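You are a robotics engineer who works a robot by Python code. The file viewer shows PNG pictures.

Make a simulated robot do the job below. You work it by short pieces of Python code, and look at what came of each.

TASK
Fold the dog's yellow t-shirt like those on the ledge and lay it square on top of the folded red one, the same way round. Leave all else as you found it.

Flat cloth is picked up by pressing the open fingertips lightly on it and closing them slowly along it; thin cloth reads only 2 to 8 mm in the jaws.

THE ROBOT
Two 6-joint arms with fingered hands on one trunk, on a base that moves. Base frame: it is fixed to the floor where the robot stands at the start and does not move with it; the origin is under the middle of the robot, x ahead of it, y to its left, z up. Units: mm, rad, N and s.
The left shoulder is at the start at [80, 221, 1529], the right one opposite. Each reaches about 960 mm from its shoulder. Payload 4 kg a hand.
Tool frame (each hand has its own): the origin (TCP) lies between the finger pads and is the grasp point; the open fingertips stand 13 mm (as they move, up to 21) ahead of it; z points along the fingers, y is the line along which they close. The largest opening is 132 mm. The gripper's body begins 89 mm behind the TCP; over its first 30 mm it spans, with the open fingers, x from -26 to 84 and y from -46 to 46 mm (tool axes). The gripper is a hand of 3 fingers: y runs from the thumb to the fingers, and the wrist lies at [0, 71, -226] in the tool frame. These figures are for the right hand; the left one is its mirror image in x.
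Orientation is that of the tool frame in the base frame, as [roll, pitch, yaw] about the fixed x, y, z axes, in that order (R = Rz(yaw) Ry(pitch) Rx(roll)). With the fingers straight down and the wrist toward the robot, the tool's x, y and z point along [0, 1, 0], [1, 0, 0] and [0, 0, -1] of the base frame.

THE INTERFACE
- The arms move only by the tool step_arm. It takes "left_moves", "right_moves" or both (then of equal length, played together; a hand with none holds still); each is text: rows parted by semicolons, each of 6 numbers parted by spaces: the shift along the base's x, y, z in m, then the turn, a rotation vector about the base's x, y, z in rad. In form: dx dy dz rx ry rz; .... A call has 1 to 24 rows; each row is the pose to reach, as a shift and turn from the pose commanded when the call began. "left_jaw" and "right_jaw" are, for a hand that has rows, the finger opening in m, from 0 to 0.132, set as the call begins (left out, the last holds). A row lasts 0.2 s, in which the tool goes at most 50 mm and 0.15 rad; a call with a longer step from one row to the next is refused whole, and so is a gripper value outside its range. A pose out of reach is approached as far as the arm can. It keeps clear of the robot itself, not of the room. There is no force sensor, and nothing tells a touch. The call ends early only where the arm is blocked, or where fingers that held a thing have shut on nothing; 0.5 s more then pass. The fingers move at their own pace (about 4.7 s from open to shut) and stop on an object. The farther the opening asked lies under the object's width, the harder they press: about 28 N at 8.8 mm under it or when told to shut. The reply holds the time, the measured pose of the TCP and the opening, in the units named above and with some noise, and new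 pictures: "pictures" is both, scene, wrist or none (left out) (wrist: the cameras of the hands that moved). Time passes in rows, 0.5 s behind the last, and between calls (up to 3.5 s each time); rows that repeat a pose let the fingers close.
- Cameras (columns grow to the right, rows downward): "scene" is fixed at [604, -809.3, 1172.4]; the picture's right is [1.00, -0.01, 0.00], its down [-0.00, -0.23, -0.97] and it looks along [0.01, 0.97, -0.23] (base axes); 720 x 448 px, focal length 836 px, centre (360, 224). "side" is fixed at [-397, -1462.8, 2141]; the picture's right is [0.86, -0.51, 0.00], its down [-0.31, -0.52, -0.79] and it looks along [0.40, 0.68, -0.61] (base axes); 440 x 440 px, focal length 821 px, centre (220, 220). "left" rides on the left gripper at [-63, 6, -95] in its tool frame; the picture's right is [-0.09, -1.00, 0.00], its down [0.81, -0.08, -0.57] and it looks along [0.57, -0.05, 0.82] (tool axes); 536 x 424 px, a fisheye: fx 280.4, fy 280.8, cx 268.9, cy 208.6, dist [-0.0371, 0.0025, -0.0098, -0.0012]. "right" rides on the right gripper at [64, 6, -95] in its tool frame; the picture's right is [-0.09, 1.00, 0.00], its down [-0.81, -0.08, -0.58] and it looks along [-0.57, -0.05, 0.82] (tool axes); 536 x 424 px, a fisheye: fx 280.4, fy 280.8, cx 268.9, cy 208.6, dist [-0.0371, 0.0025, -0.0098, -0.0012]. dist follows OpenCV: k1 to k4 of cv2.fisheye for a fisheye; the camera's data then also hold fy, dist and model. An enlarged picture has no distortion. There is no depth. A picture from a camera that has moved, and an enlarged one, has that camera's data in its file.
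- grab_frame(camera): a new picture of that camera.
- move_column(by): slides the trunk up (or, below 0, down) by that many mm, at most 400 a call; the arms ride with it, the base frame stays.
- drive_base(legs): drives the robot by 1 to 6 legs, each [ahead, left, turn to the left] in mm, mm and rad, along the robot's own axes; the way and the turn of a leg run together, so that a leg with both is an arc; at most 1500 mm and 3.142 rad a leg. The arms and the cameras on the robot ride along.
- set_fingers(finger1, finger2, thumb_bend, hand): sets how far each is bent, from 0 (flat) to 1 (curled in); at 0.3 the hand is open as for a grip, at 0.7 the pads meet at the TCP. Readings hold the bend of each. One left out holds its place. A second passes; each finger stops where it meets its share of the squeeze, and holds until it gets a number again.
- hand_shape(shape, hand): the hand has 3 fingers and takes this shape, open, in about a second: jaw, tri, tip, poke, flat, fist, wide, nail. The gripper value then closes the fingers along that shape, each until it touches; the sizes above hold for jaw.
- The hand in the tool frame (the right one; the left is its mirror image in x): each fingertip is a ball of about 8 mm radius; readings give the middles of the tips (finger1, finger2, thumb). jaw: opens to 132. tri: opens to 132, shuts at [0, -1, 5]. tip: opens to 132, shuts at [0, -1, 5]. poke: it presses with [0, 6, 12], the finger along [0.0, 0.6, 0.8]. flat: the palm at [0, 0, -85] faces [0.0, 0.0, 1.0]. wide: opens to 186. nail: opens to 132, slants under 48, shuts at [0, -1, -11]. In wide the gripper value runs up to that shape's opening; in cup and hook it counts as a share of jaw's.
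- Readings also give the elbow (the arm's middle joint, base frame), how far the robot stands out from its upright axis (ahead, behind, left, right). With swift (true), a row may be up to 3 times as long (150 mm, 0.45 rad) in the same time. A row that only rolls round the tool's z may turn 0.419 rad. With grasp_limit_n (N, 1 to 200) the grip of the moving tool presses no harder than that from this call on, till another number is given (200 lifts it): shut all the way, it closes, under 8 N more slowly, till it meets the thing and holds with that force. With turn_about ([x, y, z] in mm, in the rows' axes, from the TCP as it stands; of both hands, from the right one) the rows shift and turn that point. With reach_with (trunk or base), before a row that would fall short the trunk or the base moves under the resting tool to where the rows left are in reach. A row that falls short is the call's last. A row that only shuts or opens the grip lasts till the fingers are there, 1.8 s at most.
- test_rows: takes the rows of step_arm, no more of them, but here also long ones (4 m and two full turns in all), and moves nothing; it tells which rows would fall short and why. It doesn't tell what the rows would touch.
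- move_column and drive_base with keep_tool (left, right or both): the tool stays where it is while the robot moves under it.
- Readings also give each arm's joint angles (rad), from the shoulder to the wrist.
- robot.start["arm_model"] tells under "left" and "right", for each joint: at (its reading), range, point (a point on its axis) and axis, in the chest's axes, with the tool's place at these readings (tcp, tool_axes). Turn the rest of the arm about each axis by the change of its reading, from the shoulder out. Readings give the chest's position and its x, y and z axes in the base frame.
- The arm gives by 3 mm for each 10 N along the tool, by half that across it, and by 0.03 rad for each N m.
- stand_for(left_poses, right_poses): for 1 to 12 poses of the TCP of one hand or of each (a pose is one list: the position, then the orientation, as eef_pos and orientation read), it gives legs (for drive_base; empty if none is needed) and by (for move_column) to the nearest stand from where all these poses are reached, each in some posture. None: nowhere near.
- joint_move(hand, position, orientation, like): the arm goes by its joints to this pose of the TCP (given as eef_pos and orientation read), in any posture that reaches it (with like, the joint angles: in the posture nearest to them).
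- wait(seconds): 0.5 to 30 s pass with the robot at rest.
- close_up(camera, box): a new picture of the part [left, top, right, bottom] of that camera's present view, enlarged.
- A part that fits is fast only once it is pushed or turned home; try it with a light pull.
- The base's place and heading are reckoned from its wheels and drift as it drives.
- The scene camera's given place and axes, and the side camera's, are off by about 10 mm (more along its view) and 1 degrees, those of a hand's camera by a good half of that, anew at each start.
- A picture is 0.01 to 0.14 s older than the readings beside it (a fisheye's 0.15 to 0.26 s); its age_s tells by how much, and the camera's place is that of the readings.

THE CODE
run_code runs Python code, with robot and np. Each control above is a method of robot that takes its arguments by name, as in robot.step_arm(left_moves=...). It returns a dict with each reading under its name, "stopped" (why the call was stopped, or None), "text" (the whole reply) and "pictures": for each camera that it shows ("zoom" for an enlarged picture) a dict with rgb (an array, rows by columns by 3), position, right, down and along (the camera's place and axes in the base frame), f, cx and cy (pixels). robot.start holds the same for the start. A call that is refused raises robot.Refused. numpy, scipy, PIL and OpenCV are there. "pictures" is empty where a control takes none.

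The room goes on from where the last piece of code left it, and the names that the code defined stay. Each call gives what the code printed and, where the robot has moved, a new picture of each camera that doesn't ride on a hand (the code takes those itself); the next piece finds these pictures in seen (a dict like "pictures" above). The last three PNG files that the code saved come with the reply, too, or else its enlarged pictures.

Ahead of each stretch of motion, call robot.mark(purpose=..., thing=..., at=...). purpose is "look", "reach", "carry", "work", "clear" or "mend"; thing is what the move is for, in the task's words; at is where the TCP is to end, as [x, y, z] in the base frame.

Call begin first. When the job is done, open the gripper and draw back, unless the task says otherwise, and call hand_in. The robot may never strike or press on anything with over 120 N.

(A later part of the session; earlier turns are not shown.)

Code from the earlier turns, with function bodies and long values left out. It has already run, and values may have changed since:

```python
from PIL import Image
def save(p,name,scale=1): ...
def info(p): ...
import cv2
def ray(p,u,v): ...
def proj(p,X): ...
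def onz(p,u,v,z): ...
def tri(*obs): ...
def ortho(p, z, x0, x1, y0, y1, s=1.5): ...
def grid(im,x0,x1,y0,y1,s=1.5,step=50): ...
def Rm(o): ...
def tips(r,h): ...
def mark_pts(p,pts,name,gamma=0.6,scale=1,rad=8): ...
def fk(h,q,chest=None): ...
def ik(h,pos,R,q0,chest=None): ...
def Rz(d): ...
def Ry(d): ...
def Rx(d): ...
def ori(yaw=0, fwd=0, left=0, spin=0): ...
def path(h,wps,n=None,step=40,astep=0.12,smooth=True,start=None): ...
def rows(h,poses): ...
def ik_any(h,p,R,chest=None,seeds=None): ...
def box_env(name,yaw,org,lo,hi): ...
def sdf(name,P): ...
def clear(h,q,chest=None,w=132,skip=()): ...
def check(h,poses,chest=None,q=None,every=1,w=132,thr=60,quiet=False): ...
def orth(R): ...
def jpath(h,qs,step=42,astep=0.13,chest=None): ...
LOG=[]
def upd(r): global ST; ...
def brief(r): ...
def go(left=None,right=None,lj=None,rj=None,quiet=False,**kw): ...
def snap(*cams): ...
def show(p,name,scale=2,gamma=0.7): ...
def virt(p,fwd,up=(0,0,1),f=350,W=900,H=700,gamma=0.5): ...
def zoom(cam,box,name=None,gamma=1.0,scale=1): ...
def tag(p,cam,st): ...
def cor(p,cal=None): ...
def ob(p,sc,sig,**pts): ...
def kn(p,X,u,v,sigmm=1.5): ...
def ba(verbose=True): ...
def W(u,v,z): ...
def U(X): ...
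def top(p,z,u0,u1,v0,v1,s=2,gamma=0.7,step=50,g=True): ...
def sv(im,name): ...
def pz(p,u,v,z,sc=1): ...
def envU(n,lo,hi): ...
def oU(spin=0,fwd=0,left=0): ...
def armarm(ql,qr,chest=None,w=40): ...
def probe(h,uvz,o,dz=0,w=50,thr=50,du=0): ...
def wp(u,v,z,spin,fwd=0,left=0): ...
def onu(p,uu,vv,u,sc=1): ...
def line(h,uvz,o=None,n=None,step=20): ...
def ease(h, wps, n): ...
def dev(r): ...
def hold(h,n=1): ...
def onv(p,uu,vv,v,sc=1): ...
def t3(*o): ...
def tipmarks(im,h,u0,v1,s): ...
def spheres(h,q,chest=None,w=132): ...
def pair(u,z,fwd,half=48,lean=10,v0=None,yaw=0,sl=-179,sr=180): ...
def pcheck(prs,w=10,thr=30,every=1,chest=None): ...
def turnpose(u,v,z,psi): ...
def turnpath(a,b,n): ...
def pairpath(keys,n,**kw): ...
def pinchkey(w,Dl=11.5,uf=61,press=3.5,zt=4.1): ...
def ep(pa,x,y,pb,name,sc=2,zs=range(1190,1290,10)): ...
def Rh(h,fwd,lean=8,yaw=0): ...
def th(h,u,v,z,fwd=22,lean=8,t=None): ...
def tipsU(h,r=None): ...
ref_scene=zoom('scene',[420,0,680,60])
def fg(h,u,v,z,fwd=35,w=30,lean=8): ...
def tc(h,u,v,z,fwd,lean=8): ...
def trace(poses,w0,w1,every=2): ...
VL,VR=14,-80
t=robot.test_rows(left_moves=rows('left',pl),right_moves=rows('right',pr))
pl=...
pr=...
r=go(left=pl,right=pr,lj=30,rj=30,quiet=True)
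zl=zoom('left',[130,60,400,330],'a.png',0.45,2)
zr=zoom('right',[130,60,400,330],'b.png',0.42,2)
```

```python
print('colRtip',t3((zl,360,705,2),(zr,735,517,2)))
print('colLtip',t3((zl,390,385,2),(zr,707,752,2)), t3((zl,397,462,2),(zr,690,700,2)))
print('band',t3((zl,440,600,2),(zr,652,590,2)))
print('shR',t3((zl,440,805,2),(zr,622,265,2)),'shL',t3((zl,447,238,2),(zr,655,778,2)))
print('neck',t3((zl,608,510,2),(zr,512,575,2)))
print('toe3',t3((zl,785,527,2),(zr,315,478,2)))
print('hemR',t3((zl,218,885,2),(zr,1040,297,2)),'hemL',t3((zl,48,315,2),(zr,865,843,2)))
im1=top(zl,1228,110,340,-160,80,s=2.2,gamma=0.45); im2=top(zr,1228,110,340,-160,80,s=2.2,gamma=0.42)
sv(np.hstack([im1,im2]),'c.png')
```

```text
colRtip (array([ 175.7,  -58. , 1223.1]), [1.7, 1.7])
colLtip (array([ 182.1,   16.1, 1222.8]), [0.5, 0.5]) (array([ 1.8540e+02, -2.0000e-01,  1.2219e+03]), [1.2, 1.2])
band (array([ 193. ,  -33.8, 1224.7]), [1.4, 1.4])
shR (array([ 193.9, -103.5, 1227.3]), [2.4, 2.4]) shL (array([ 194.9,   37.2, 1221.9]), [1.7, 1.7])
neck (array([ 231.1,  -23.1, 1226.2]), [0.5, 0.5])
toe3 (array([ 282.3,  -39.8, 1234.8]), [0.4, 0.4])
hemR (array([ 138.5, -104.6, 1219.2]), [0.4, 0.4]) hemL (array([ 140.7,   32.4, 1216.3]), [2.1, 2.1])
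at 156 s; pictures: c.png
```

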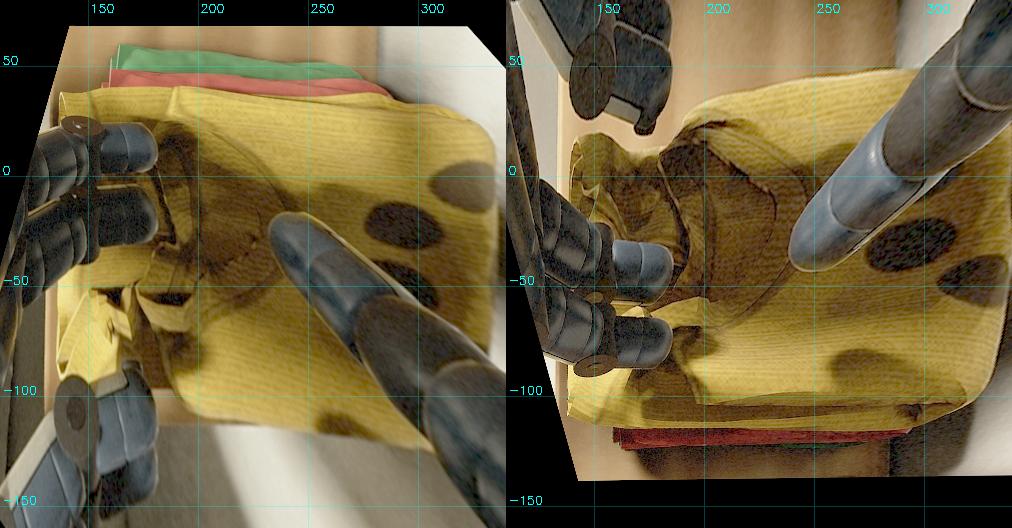

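```python
VL,VR=15,-83
kl=[(168,1237),(171,1227),(172,1220),(174,1218.5),(179,1218.5),(185,1218.5),(191,1219),(196,1220),(200,1221.5)]
kr=[(167,1237),(168,1227),(169,1220),(171,1218),(177,1218),(184,1218),(191,1218.5),(197,1219.5),(202,1221)]
pl=[fg('left',u,VL,z) for u,z in kl]; pr=[fg('right',u,VR,z) for u,z in kr]
r=go(left=pl,right=pr,quiet=True); dev(r); print(tipsU('left'),tipsU('right'))
zl=zoom('left',[130,70,410,350],'a.png',0.45,2)
zr=zoom('right',[130,70,410,350],'b.png',0.42,2)
zs=zoom('scene',[420,0,680,60])
Image.fromarray(np.vstack([(255*(np.asarray(p['rgb'])/255.)**0.5).astype('uint8')[:200] for p in (ref_scene,zs)])).save('c.png')
```

```text
left U [ 215.4   16.6 1239.4] dev [-0.5  0.6  0.7] w 30.3 [[-12.3, 23.0, 4.7], [12.2, 23.8, 5.0], [-0.3, -23.9, 4.6]] [0.61, 0.6, 0.61]
right U [ 215.7  -83.1 1240.3] dev [-2.2  1.1  2.1] w 29.1 [[11.7, 23.4, 5.8], [-11.1, 23.5, 6.2], [0.0, -24.1, 4.1]] [0.61, 0.6, 0.61]
[[199.9, 27.7, 1221.1], [197.8, 3.4, 1223.4], [237.7, 16.6, 1249.1]] [[200.6, -93.9, 1221.0], [199.0, -71.2, 1223.1], [237.8, -82.5, 1250.7]]
zoom left 157 a.png
zoom right 158 b.png
zoom scene 159 None
at 159 s; pictures: scene, side, a.png, b.png, c.png
```

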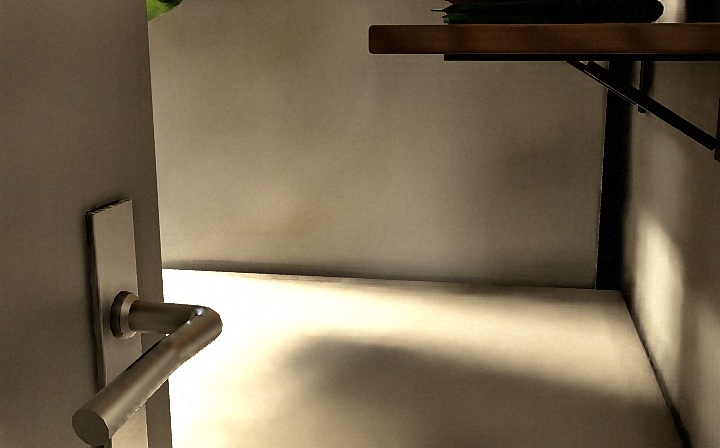

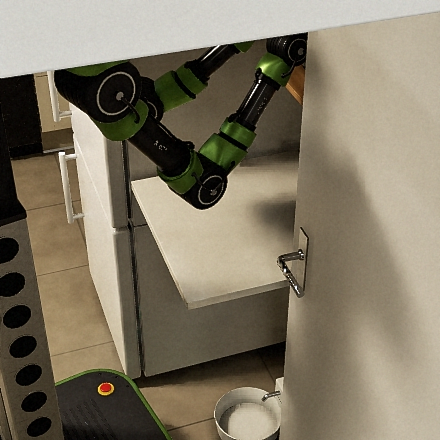

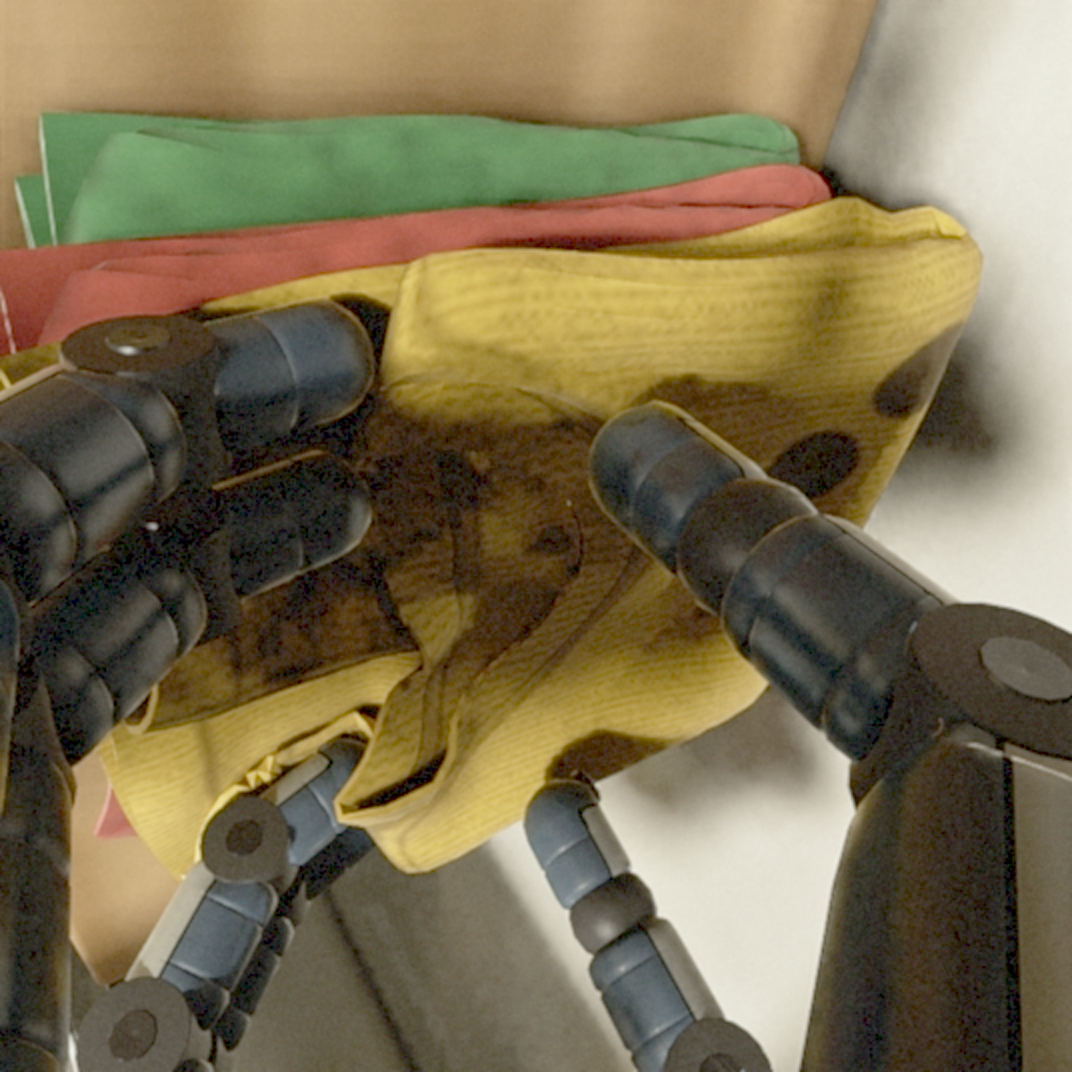

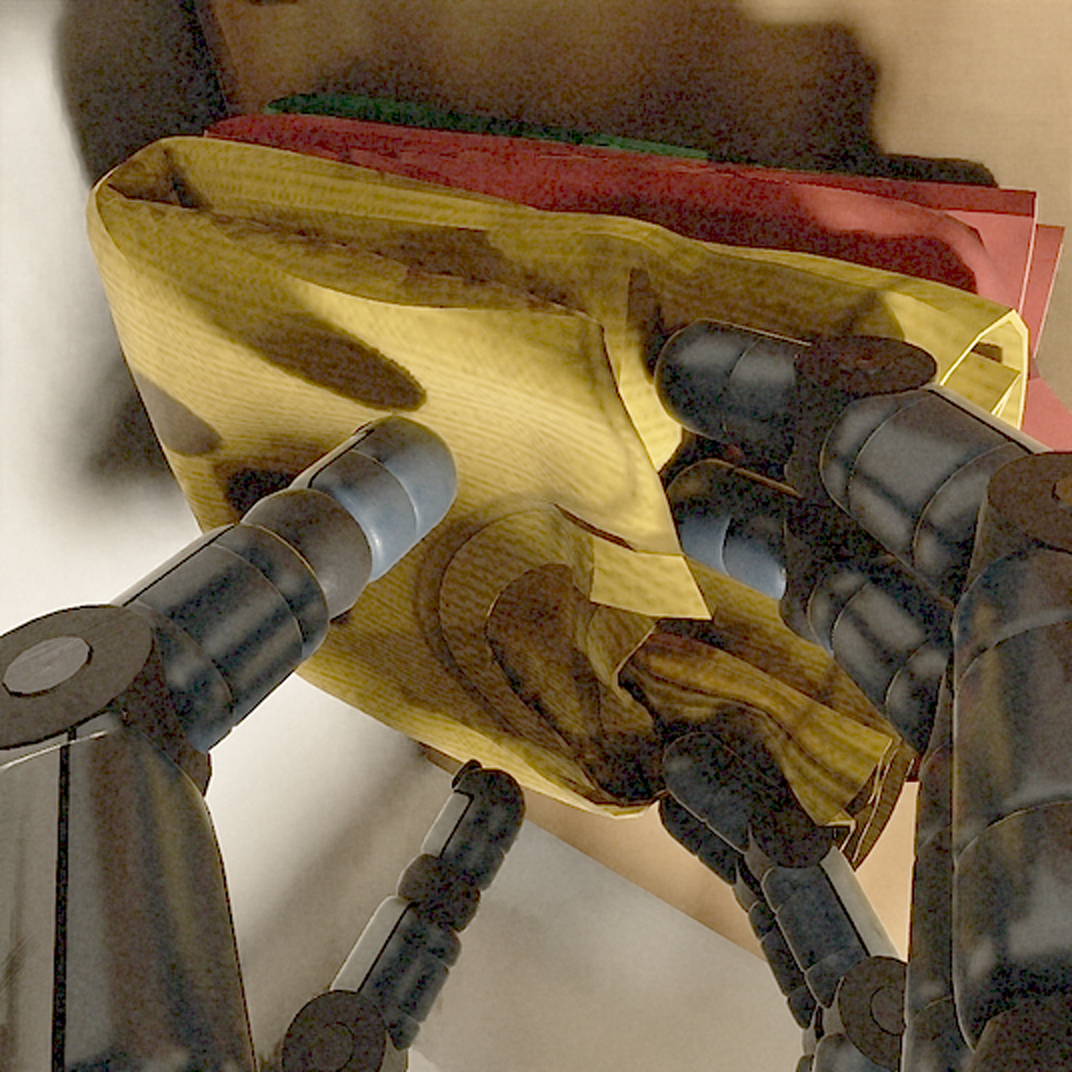

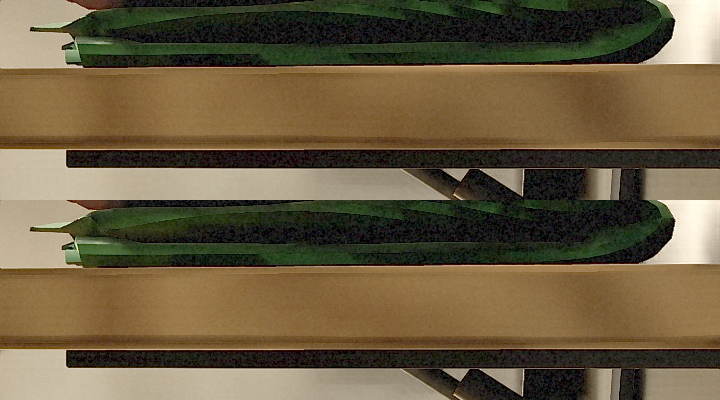

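```python
print('colRtip',t3((zl,338,810,2),(zr,708,617,2)))
print('shR',t3((zl,420,872,2),(zr,600,322,2)),'shL',t3((zl,412,262,2),(zr,640,812,2)))
print('band',t3((zl,422,660,2),(zr,620,680,2)))
print('neck',t3((zl,580,545,2),(zr,487,630,2)))
print('hemR',t3((zl,180,875,2),(zr,1012,312,2)),[pz(zr,1012,312,z,2).tolist() for z in (1212,1218)],'loop',t3((zl,135,730,2),(zr,893,738,2)))
print('hemL',[pz(zl,5,378,z,2).tolist() for z in (1212,1218)])
print('red corner R',pz(zr,1035,192,1198.6,2),'red tip',pz(zl,97,833,1205,2),'green L',pz(zl,42,113,1178,2),pz(LOG[155],250,91,1178,2))
print('fold R',[onv(zr,88,215,v,2).tolist() for v in (-100,-104,-109)],'red',[onv(zr,205,133,v,2).tolist() for v in (-109,)])
print('fold L',[onv(zl,982,265,v,2).tolist() for v in (22,26,30)],'red',[onv(zl,832,195,v,2).tolist() for v in (27,)])
print('toe2',[pz(zl,812,465,z,2).tolist() for z in (1232,1236,1240)])
im1=top(zl,1224,130,370,-160,80,s=2.2,gamma=0.45); im2=top(zr,1224,130,370,-160,80,s=2.2,gamma=0.42)
sv(np.hstack([im1,im2]),'c.png')
S=snap('left','right'); show(S['left'],'a.png',2,0.5); show(S['right'],'b.png',2,0.5)
```

```text
colRtip (array([ 192.8,  -60.6, 1235.8]), [1.1, 1.1])
shR (array([ 210.7, -106.9, 1235.4]), [0.6, 0.6]) shL (array([ 213.5,   39.2, 1222.6]), [0.5, 0.5])
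band (array([ 210.9,  -29.7, 1233.3]), [0.8, 0.8])
neck (array([ 246.2,  -20.4, 1230.2]), [0.8, 0.8])
hemR (array([ 166. , -104.8, 1209.2]), [2.5, 2.5]) [[168.2, -106.2, 1212.0], [167.7, -109.4, 1218.0]] loop (array([ 164.8,  -31.4, 1221.9]), [0.1, 0.1])
hemL [[164.8, 28.7, 1212.0], [164.7, 32.4, 1218.0]]
red corner R [ 171.  -115.1 1198.6] red tip [ 152.3  -80.9 1205. ] green L [ 180.6   46.1 1178. ] [ 180.5   46.4 1178. ]
fold R [[331.4, -100.0, 1233.0], [320.4, -104.0, 1238.4], [306.7, -109.0, 1245.2]] red [[319.5, -109.0, 1208.9]]
fold L [[334.7, 22.0, 1235.0], [324.8, 26.0, 1239.6], [314.9, 30.0, 1244.2]] red [[319.3, 27.0, 1206.4]]
toe2 [[309.0, -22.3, 1232.0], [301.9, -16.8, 1236.0], [294.9, -11.3, 1240.0]]
snap left 160
snap right 161
at 159 s; pictures: c.png, a.png, b.png
```

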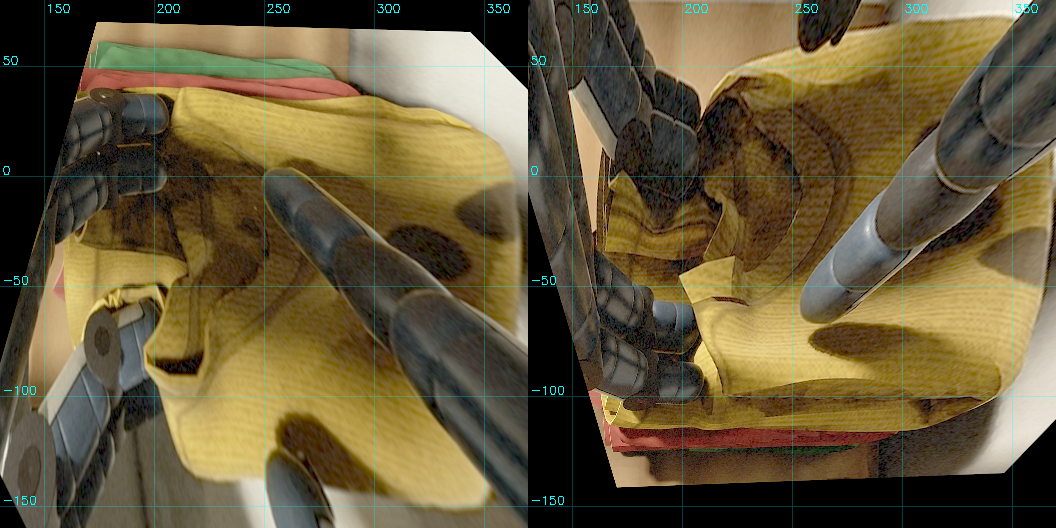

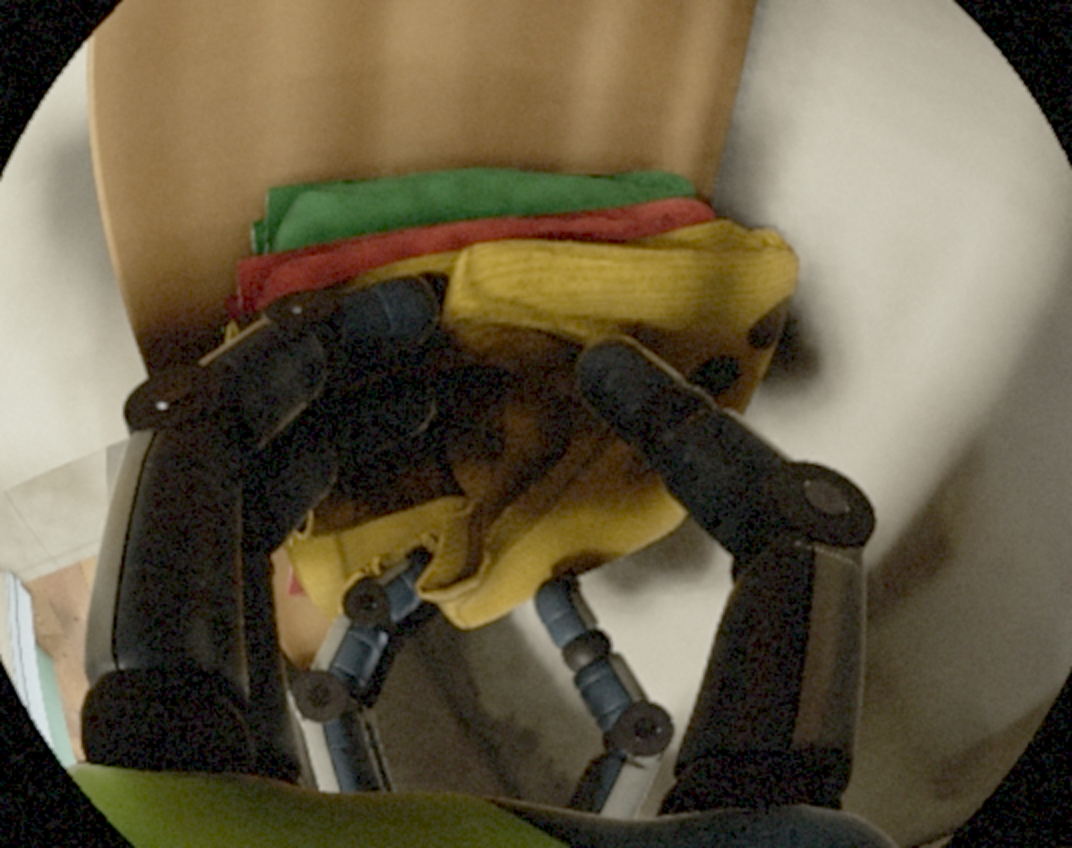

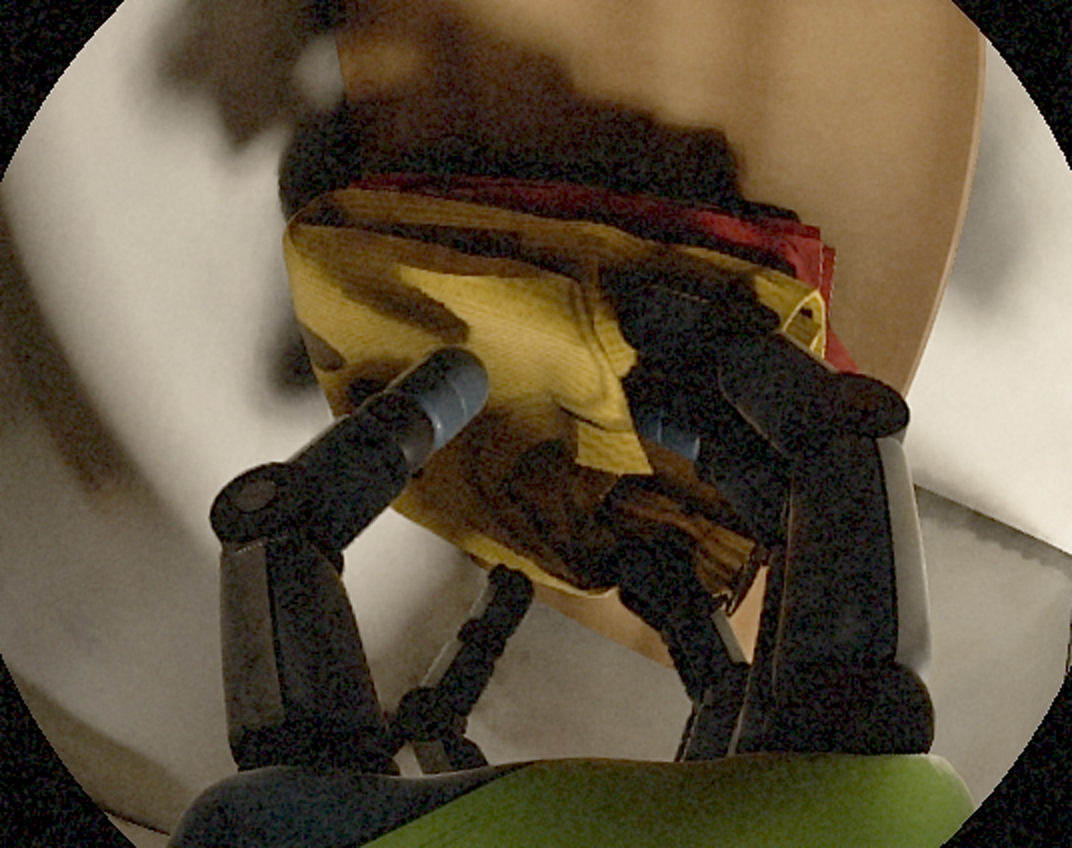

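```python
z1=zoom('left',[185,110,295,220]); z2=zoom('left',[185,235,275,325]); z3=zoom('right',[260,110,370,230]); z4=zoom('right',[270,225,360,315])
def g(p,gam,s=640): return cv2.resize((255*(cv2.GaussianBlur(np.asarray(p['rgb']).astype('float32'),(0,0),0.8)/255.)**gam).clip(0,255).astype('uint8'),(s,s),interpolation=cv2.INTER_CUBIC)
Image.fromarray(np.vstack([np.hstack([g(z1,.38),g(z2,.5)]),np.hstack([g(z3,.4),g(z4,.35)])])).save('a.png')
```

```text
zoom left 162 None
zoom left 163 None
zoom right 164 None
zoom right 165 None
at 159 s; pictures: a.png
```

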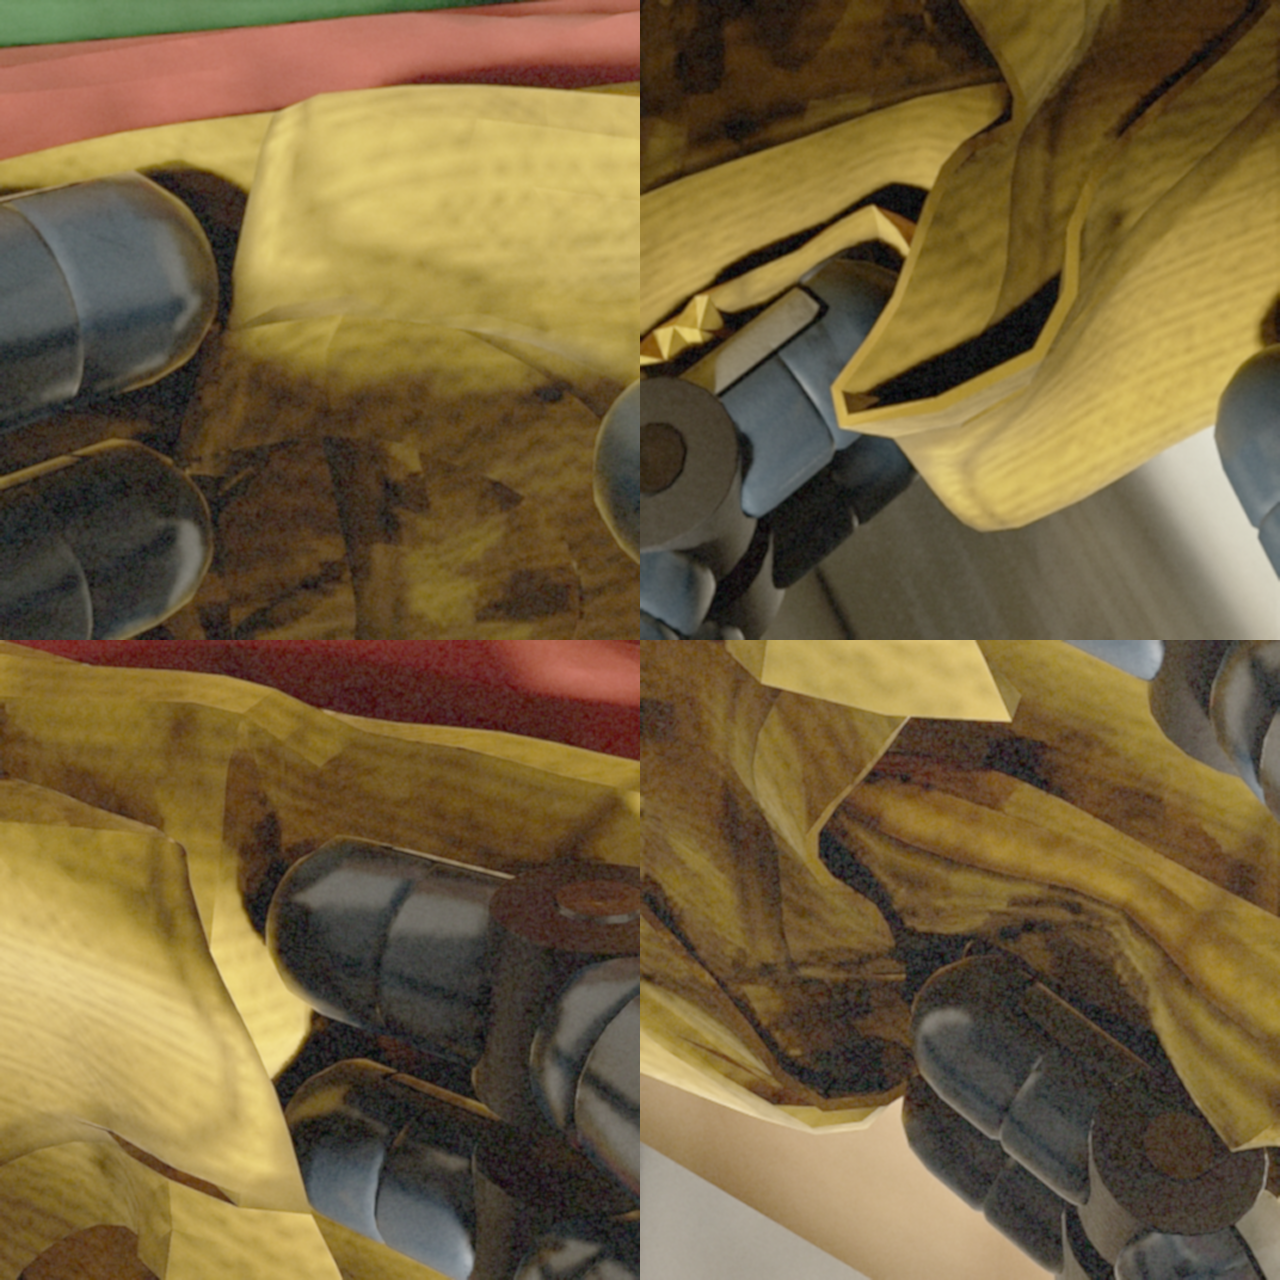

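```python
s=640/536
print([np.asarray(p['rgb']).shape for p in (z1,z2,z3,z4)])
print('colLtip',t3((z1,180,458,s),(z4,265,445,s)))
print('shL in',t3((z1,232,328,s),(z4,240,470,s)))
print('shL out',t3((z1,275,112,s),(z4,190,490,s)))
print('band kink',t3((z2,375,110,s),(z4,178,215,s)))
print('colR tip',t3((z2,200,410,s),(z4,372,80,s)))
print('shR in',t3((z2,260,438,s),(z3,310,565,s)),'shR out',t3((z2,345,528,s),(z3,182,203,s)))
print('ruck seam',[pz(z2,240,208,z,s).tolist() for z in (1220,1225,1230)])
print('ruck side',[onv(z3,255,55,v,s).tolist() for v in (-108,-111)],[onv(z3,400,88,v,s).tolist() for v in (-108,-111)],[onv(z3,20,25,v,s).tolist() for v in (-108,-111)])
print('ruck top',[onv(z3,305,400,v,s).tolist() for v in (-76,-80,-84)])
```

```text
[(536, 536, 3), (536, 536, 3), (536, 536, 3), (536, 536, 3)]
colLtip (array([ 203.3,   13.8, 1228.2]), [2.0, 2.0])
shL in (array([ 207.7,   24.5, 1227.3]), [1.3, 1.3])
shL out (array([ 214.3,   39.6, 1224.8]), [2.8, 2.8])
band kink (array([ 210.8,  -29.8, 1234.4]), [0.7, 0.7])
colR tip (array([ 192.3,  -60.8, 1236.1]), [0.7, 0.7])
shR in (array([ 198. ,  -72.3, 1235.8]), [0.6, 0.6]) shR out (array([ 209.6, -106.6, 1234.7]), [1.7, 1.7])
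ruck seam [[203.4, -57.0, 1220.0], [201.3, -49.2, 1225.0], [199.1, -41.4, 1230.0]]
ruck side [[217.3, -108.0, 1212.2], [214.1, -111.0, 1218.0]] [[202.7, -108.0, 1213.2], [200.3, -111.0, 1218.9]] [[241.8, -108.0, 1215.1], [237.2, -111.0, 1220.7]]
ruck top [[208.2, -76.0, 1218.6], [205.9, -80.0, 1223.1], [203.6, -84.0, 1227.7]]
at 159 s; pictures: none, as the robot has not moved
```

```python
ws=[24.4,18.8,13.2,7.6,2,2,2,2]
kl=[(200.5,1221.5,29),(202,1222,22),(205,1223,19),(208,1224.5,19),(210,1226,21),(211,1227.5,24),(211,1228,25),(211,1228,25)]
kr=[(202,1224.5,33),(203,1227.5,30),(205.5,1229.5,28),(208.5,1230.5,28),(210.5,1231.5,29),(211.5,1232,30),(211.5,1232,30),(211.5,1232,30)]
pl=[fg('left',u,VL,z,f,w) for (u,z,f),w in zip(kl,ws)]; pr=[fg('right',u,VR,z,f,w) for (u,z,f),w in zip(kr,ws)]
pcheck(list(zip(pl,pr)),w=10,every=2,thr=40)
r=go(left=pl,right=pr,lj=0,rj=0,quiet=True); dev(r); print(tipsU('left'),tipsU('right'))
zl=zoom('left',[130,70,410,350],'a.png',0.45,2)
zr=zoom('right',[130,70,410,350],'b.png',0.42,2)
```

```text
0 [ 216.   16. 1236.] [-0.4   0.72  1.57 -0.11 -1.08 -2.91] [-0.15  0.54  1.88 -0.24 -1.16 -2.86] (25, 'clip', 'clip') {'pile': (2, 'finger')} {'pile': (6, 'finger')}
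2 [ 217.   16. 1232.] [-0.38  0.82  1.44 -0.08 -1.23 -2.91] [-0.14  0.59  1.84 -0.21 -1.26 -2.86] (28, 'clip', 'clip') {'pile': (0, 'finger'), 'cab': (19, 'wrist5')} {'pile': (7, 'finger'), 'cab': (35, 'wrist5')}
4 [ 217.   16. 1234.] [-0.39  0.8   1.47 -0.08 -1.2  -2.91] [-0.14  0.58  1.85 -0.21 -1.24 -2.86] (27, 'clip', 'clip') {'pile': (1, 'finger'), 'cab': (22, 'wrist5')} {'pile': (7, 'finger'), 'cab': (39, 'wrist5')}
6 [ 217.   16. 1236.] [-0.39  0.76  1.52 -0.1  -1.15 -2.91] [-0.14  0.57  1.86 -0.22 -1.22 -2.86] (26, 'clip', 'clip') {'pile': (3, 'finger'), 'cab': (30, 'wrist5')} {'pile': (7, 'finger')}
7 [ 217.   16. 1236.] [-0.39  0.76  1.52 -0.1  -1.15 -2.91] [-0.14  0.57  1.86 -0.22 -1.22 -2.86] (26, 'clip', 'clip') {'pile': (3, 'finger'), 'cab': (30, 'wrist5')} {'pile': (7, 'finger')}
left U [ 217.6   15.9 1235.9] dev [ 0.5 -0.1 -0.4] w 0.0 [[-12.0, 7.2, 7.1], [12.0, 0.6, 3.3], [-0.1, -1.9, 4.0]] [0.7, 0.73, 0.7]
right U [ 216.   -83.1 1241.3] dev [-0.7  0.7  0.5] w 0.0 [[11.7, 4.6, 5.4], [-11.5, 5.6, 5.6], [0.2, -7.1, 4.1]] [0.71, 0.71, 0.7]
[[214.4, 26.6, 1224.9], [217.9, 3.5, 1234.3], [221.0, 15.4, 1233.1]] [[215.5, -93.9, 1232.9], [213.1, -70.9, 1235.1], [224.2, -82.7, 1241.3]]
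zoom left 166 a.png
zoom right 167 b.png
at 163 s; pictures: scene, side, a.png, b.png
```

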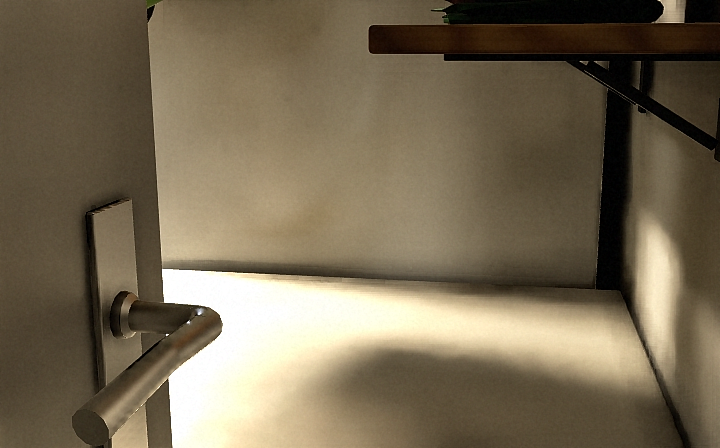

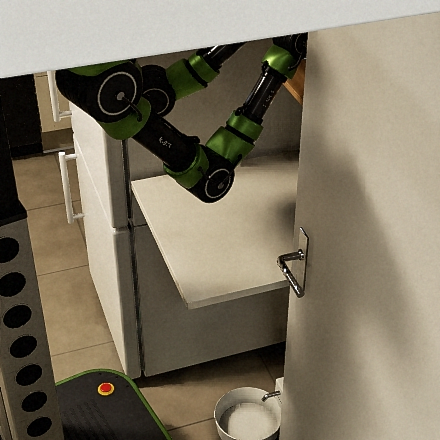

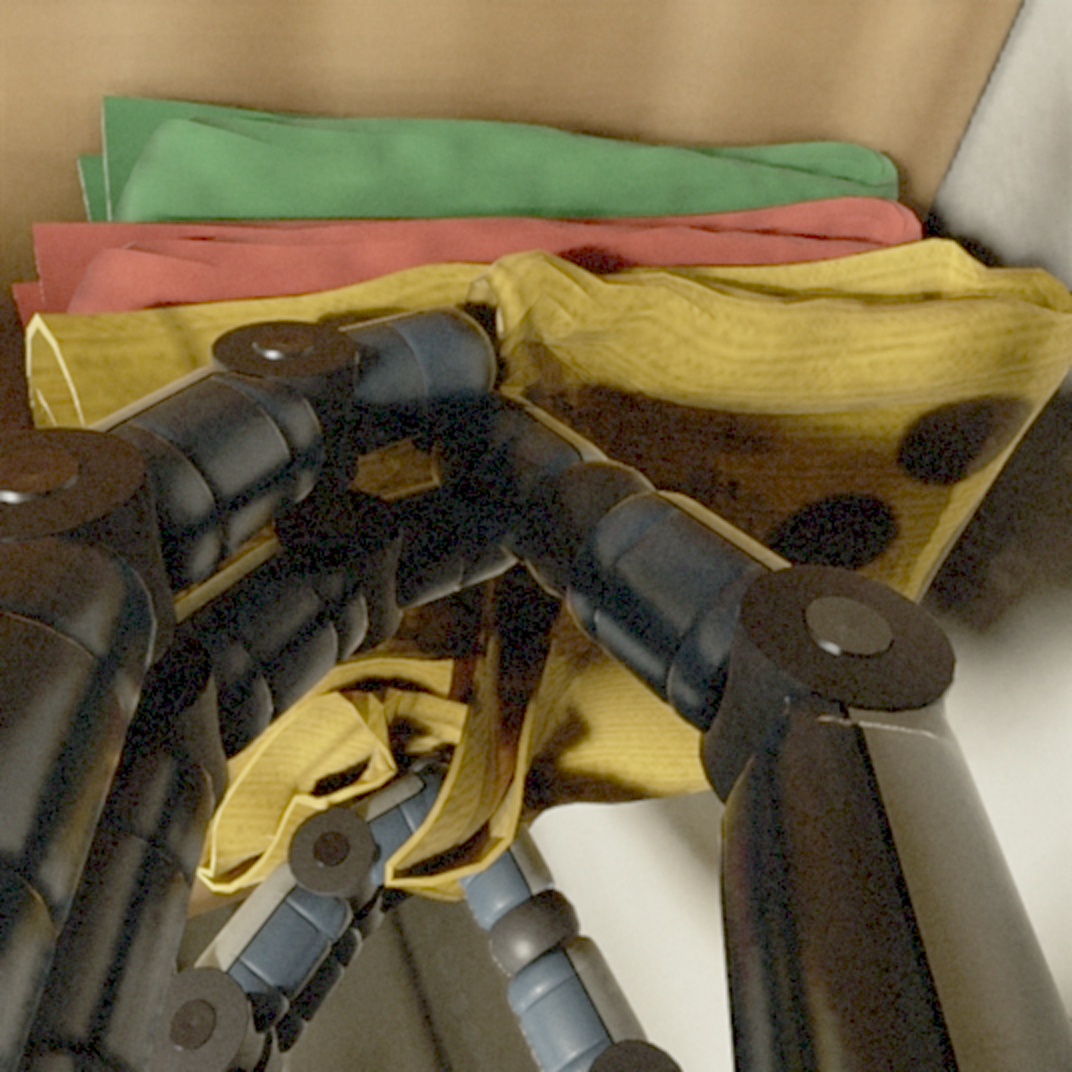

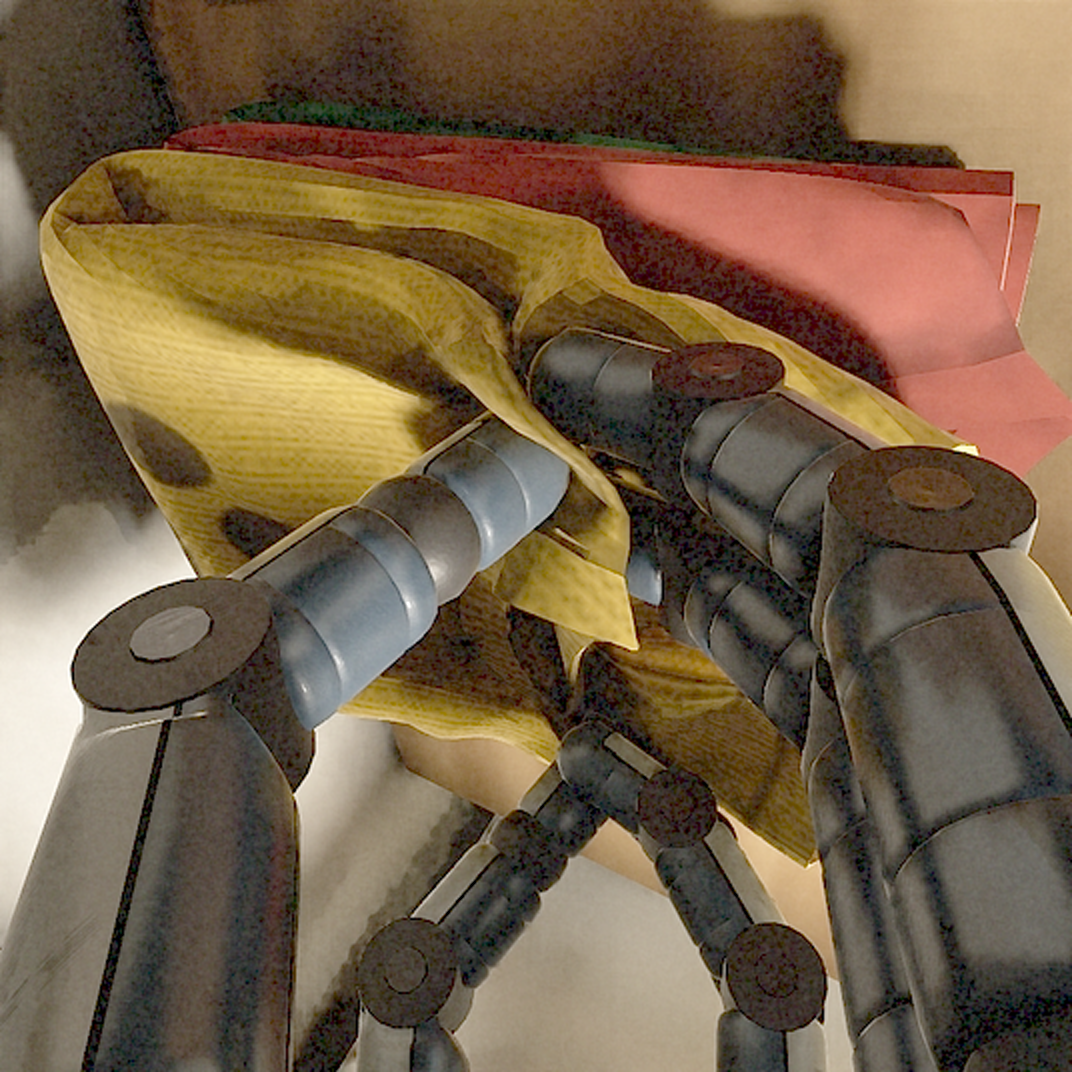

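```python
z1=zoom('left',[200,110,320,230]); z2=zoom('left',[175,225,285,325]); z3=zoom('right',[215,105,335,235]); z4=zoom('right',[235,215,345,315])
Image.fromarray(np.vstack([np.hstack([g(z1,.38),g(z2,.45)]),np.hstack([g(z3,.38),g(z4,.35)])])).save('a.png')
print('hemR',t3((zl,210,888,2),(zr,975,450,2)),'hemL',t3((zl,35,315,2),(zr,812,865,2)),[pz(zl,35,315,z,2).tolist() for z in (1212,1218)])
print('colRtip',t3((zl,388,880,2),(zr,637,648,2)))
print('ruck side',[onv(zr,598,228,v,2).tolist() for v in (-104,-108,-111)])
print('shL',[pz(zl,535,252,z,2).tolist() for z in (1220,1225,1230)])
```

```text
zoom left 168 None
zoom left 169 None
zoom right 170 None
zoom right 171 None
hemR (array([ 166.7,  -92.9, 1227.1]), [1.2, 1.2]) hemL (array([ 169.9,   37. , 1220.5]), [1.2, 1.2]) [[167.8, 32.4, 1212.0], [168.4, 35.7, 1218.0]]
colRtip (array([ 199.4,  -64.1, 1251.4]), [0.4, 0.4])
ruck side [[225.9, -104.0, 1207.1], [221.9, -108.0, 1214.9], [218.9, -111.0, 1220.7]]
shL [[229.9, 38.4, 1220.0], [227.3, 41.0, 1225.0], [224.8, 43.7, 1230.0]]
at 169 s; pictures: a.png
```

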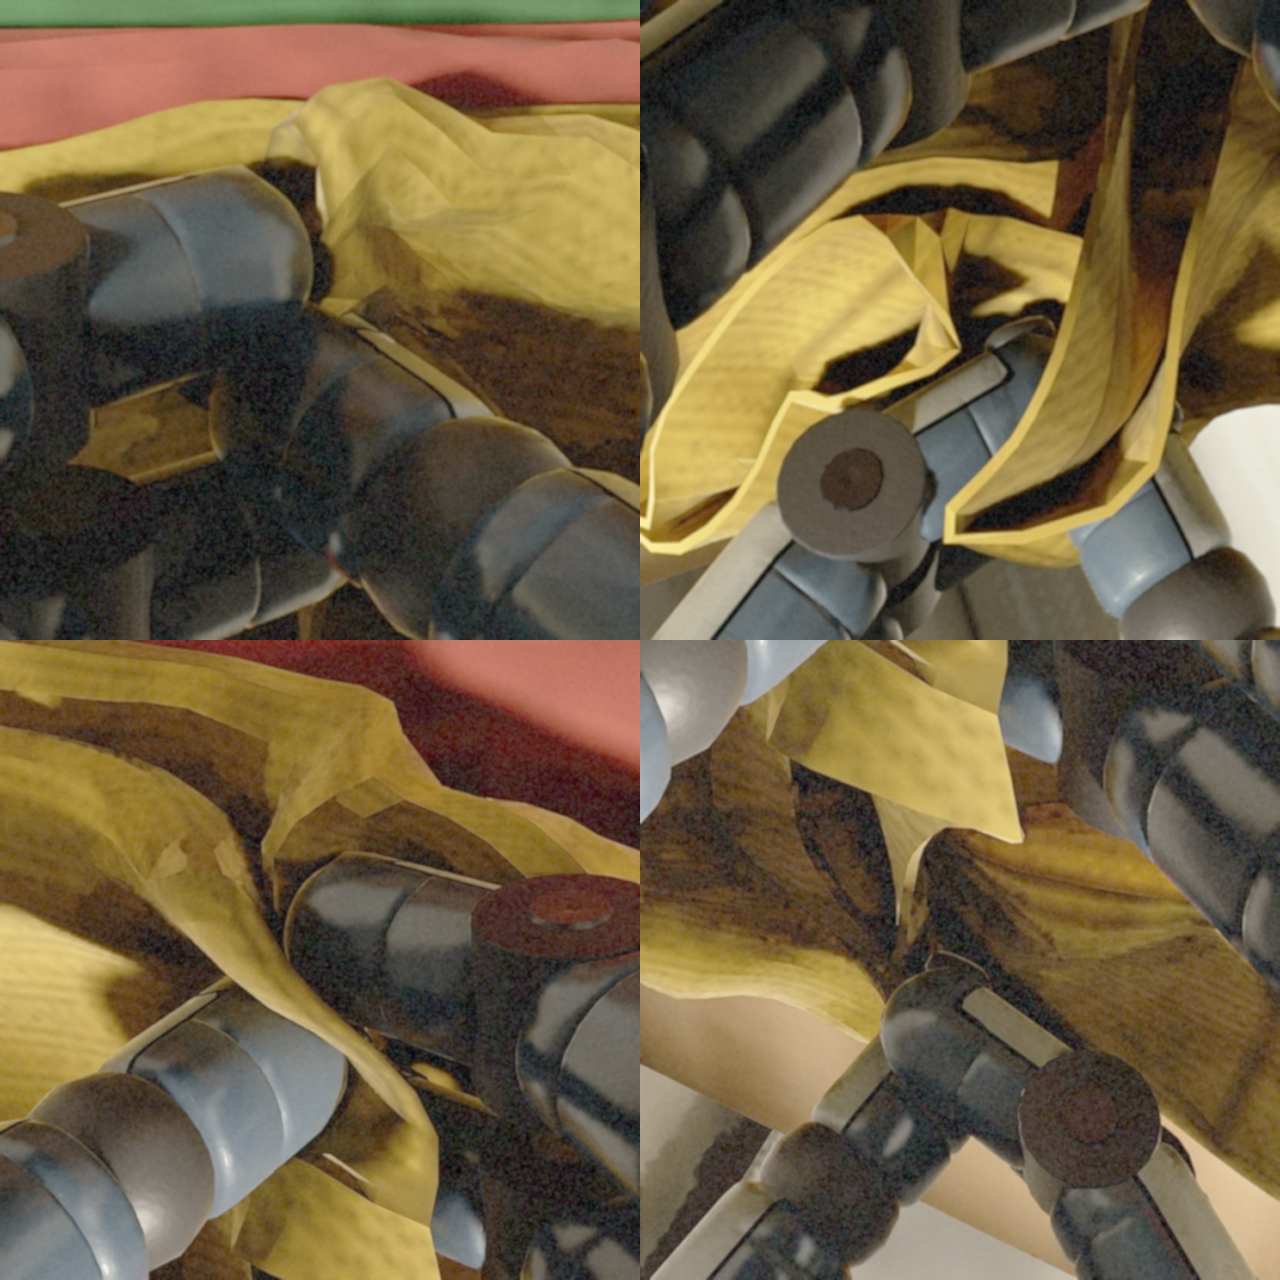

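```python
pl=path('left',[tc('left',210,16,1252,31)],n=4); pr=path('right',[tc('right',209,-84,1254,33)],n=4)
robot.mark(purpose='mend',thing="yellow t-shirt's top half, drawn even with its hem",at=[float(x) for x in W(170,-84,1245)])
r=go(left=pl,right=pr,quiet=True); dev(r); print(tipsU('left'),tipsU('right'))
zl=zoom('left',[130,70,410,350],'a.png',0.45,2)
zr=zoom('right',[130,70,410,350],'b.png',0.42,2)
```

```text
left U [ 209.9   15.9 1251.6] dev [-0.1 -0.1 -0.4] w 0.0 [[-12.0, 7.2, 7.1], [12.0, 0.6, 3.3], [-0.1, -1.9, 4.0]] [0.7, 0.73, 0.7]
right U [ 208.3  -83.7 1254.3] dev [-0.7  0.5  0.3] w 0.0 [[11.7, 4.6, 5.4], [-11.5, 5.6, 5.6], [0.2, -7.1, 4.1]] [0.71, 0.71, 0.7]
[[208.0, 26.7, 1240.4], [210.4, 3.6, 1250.0], [213.6, 15.5, 1249.1]] [[208.2, -94.5, 1245.9], [205.7, -71.5, 1247.9], [216.4, -83.3, 1254.7]]
zoom left 172 a.png
zoom right 173 b.png
at 170 s; pictures: scene, side, a.png, b.png
```

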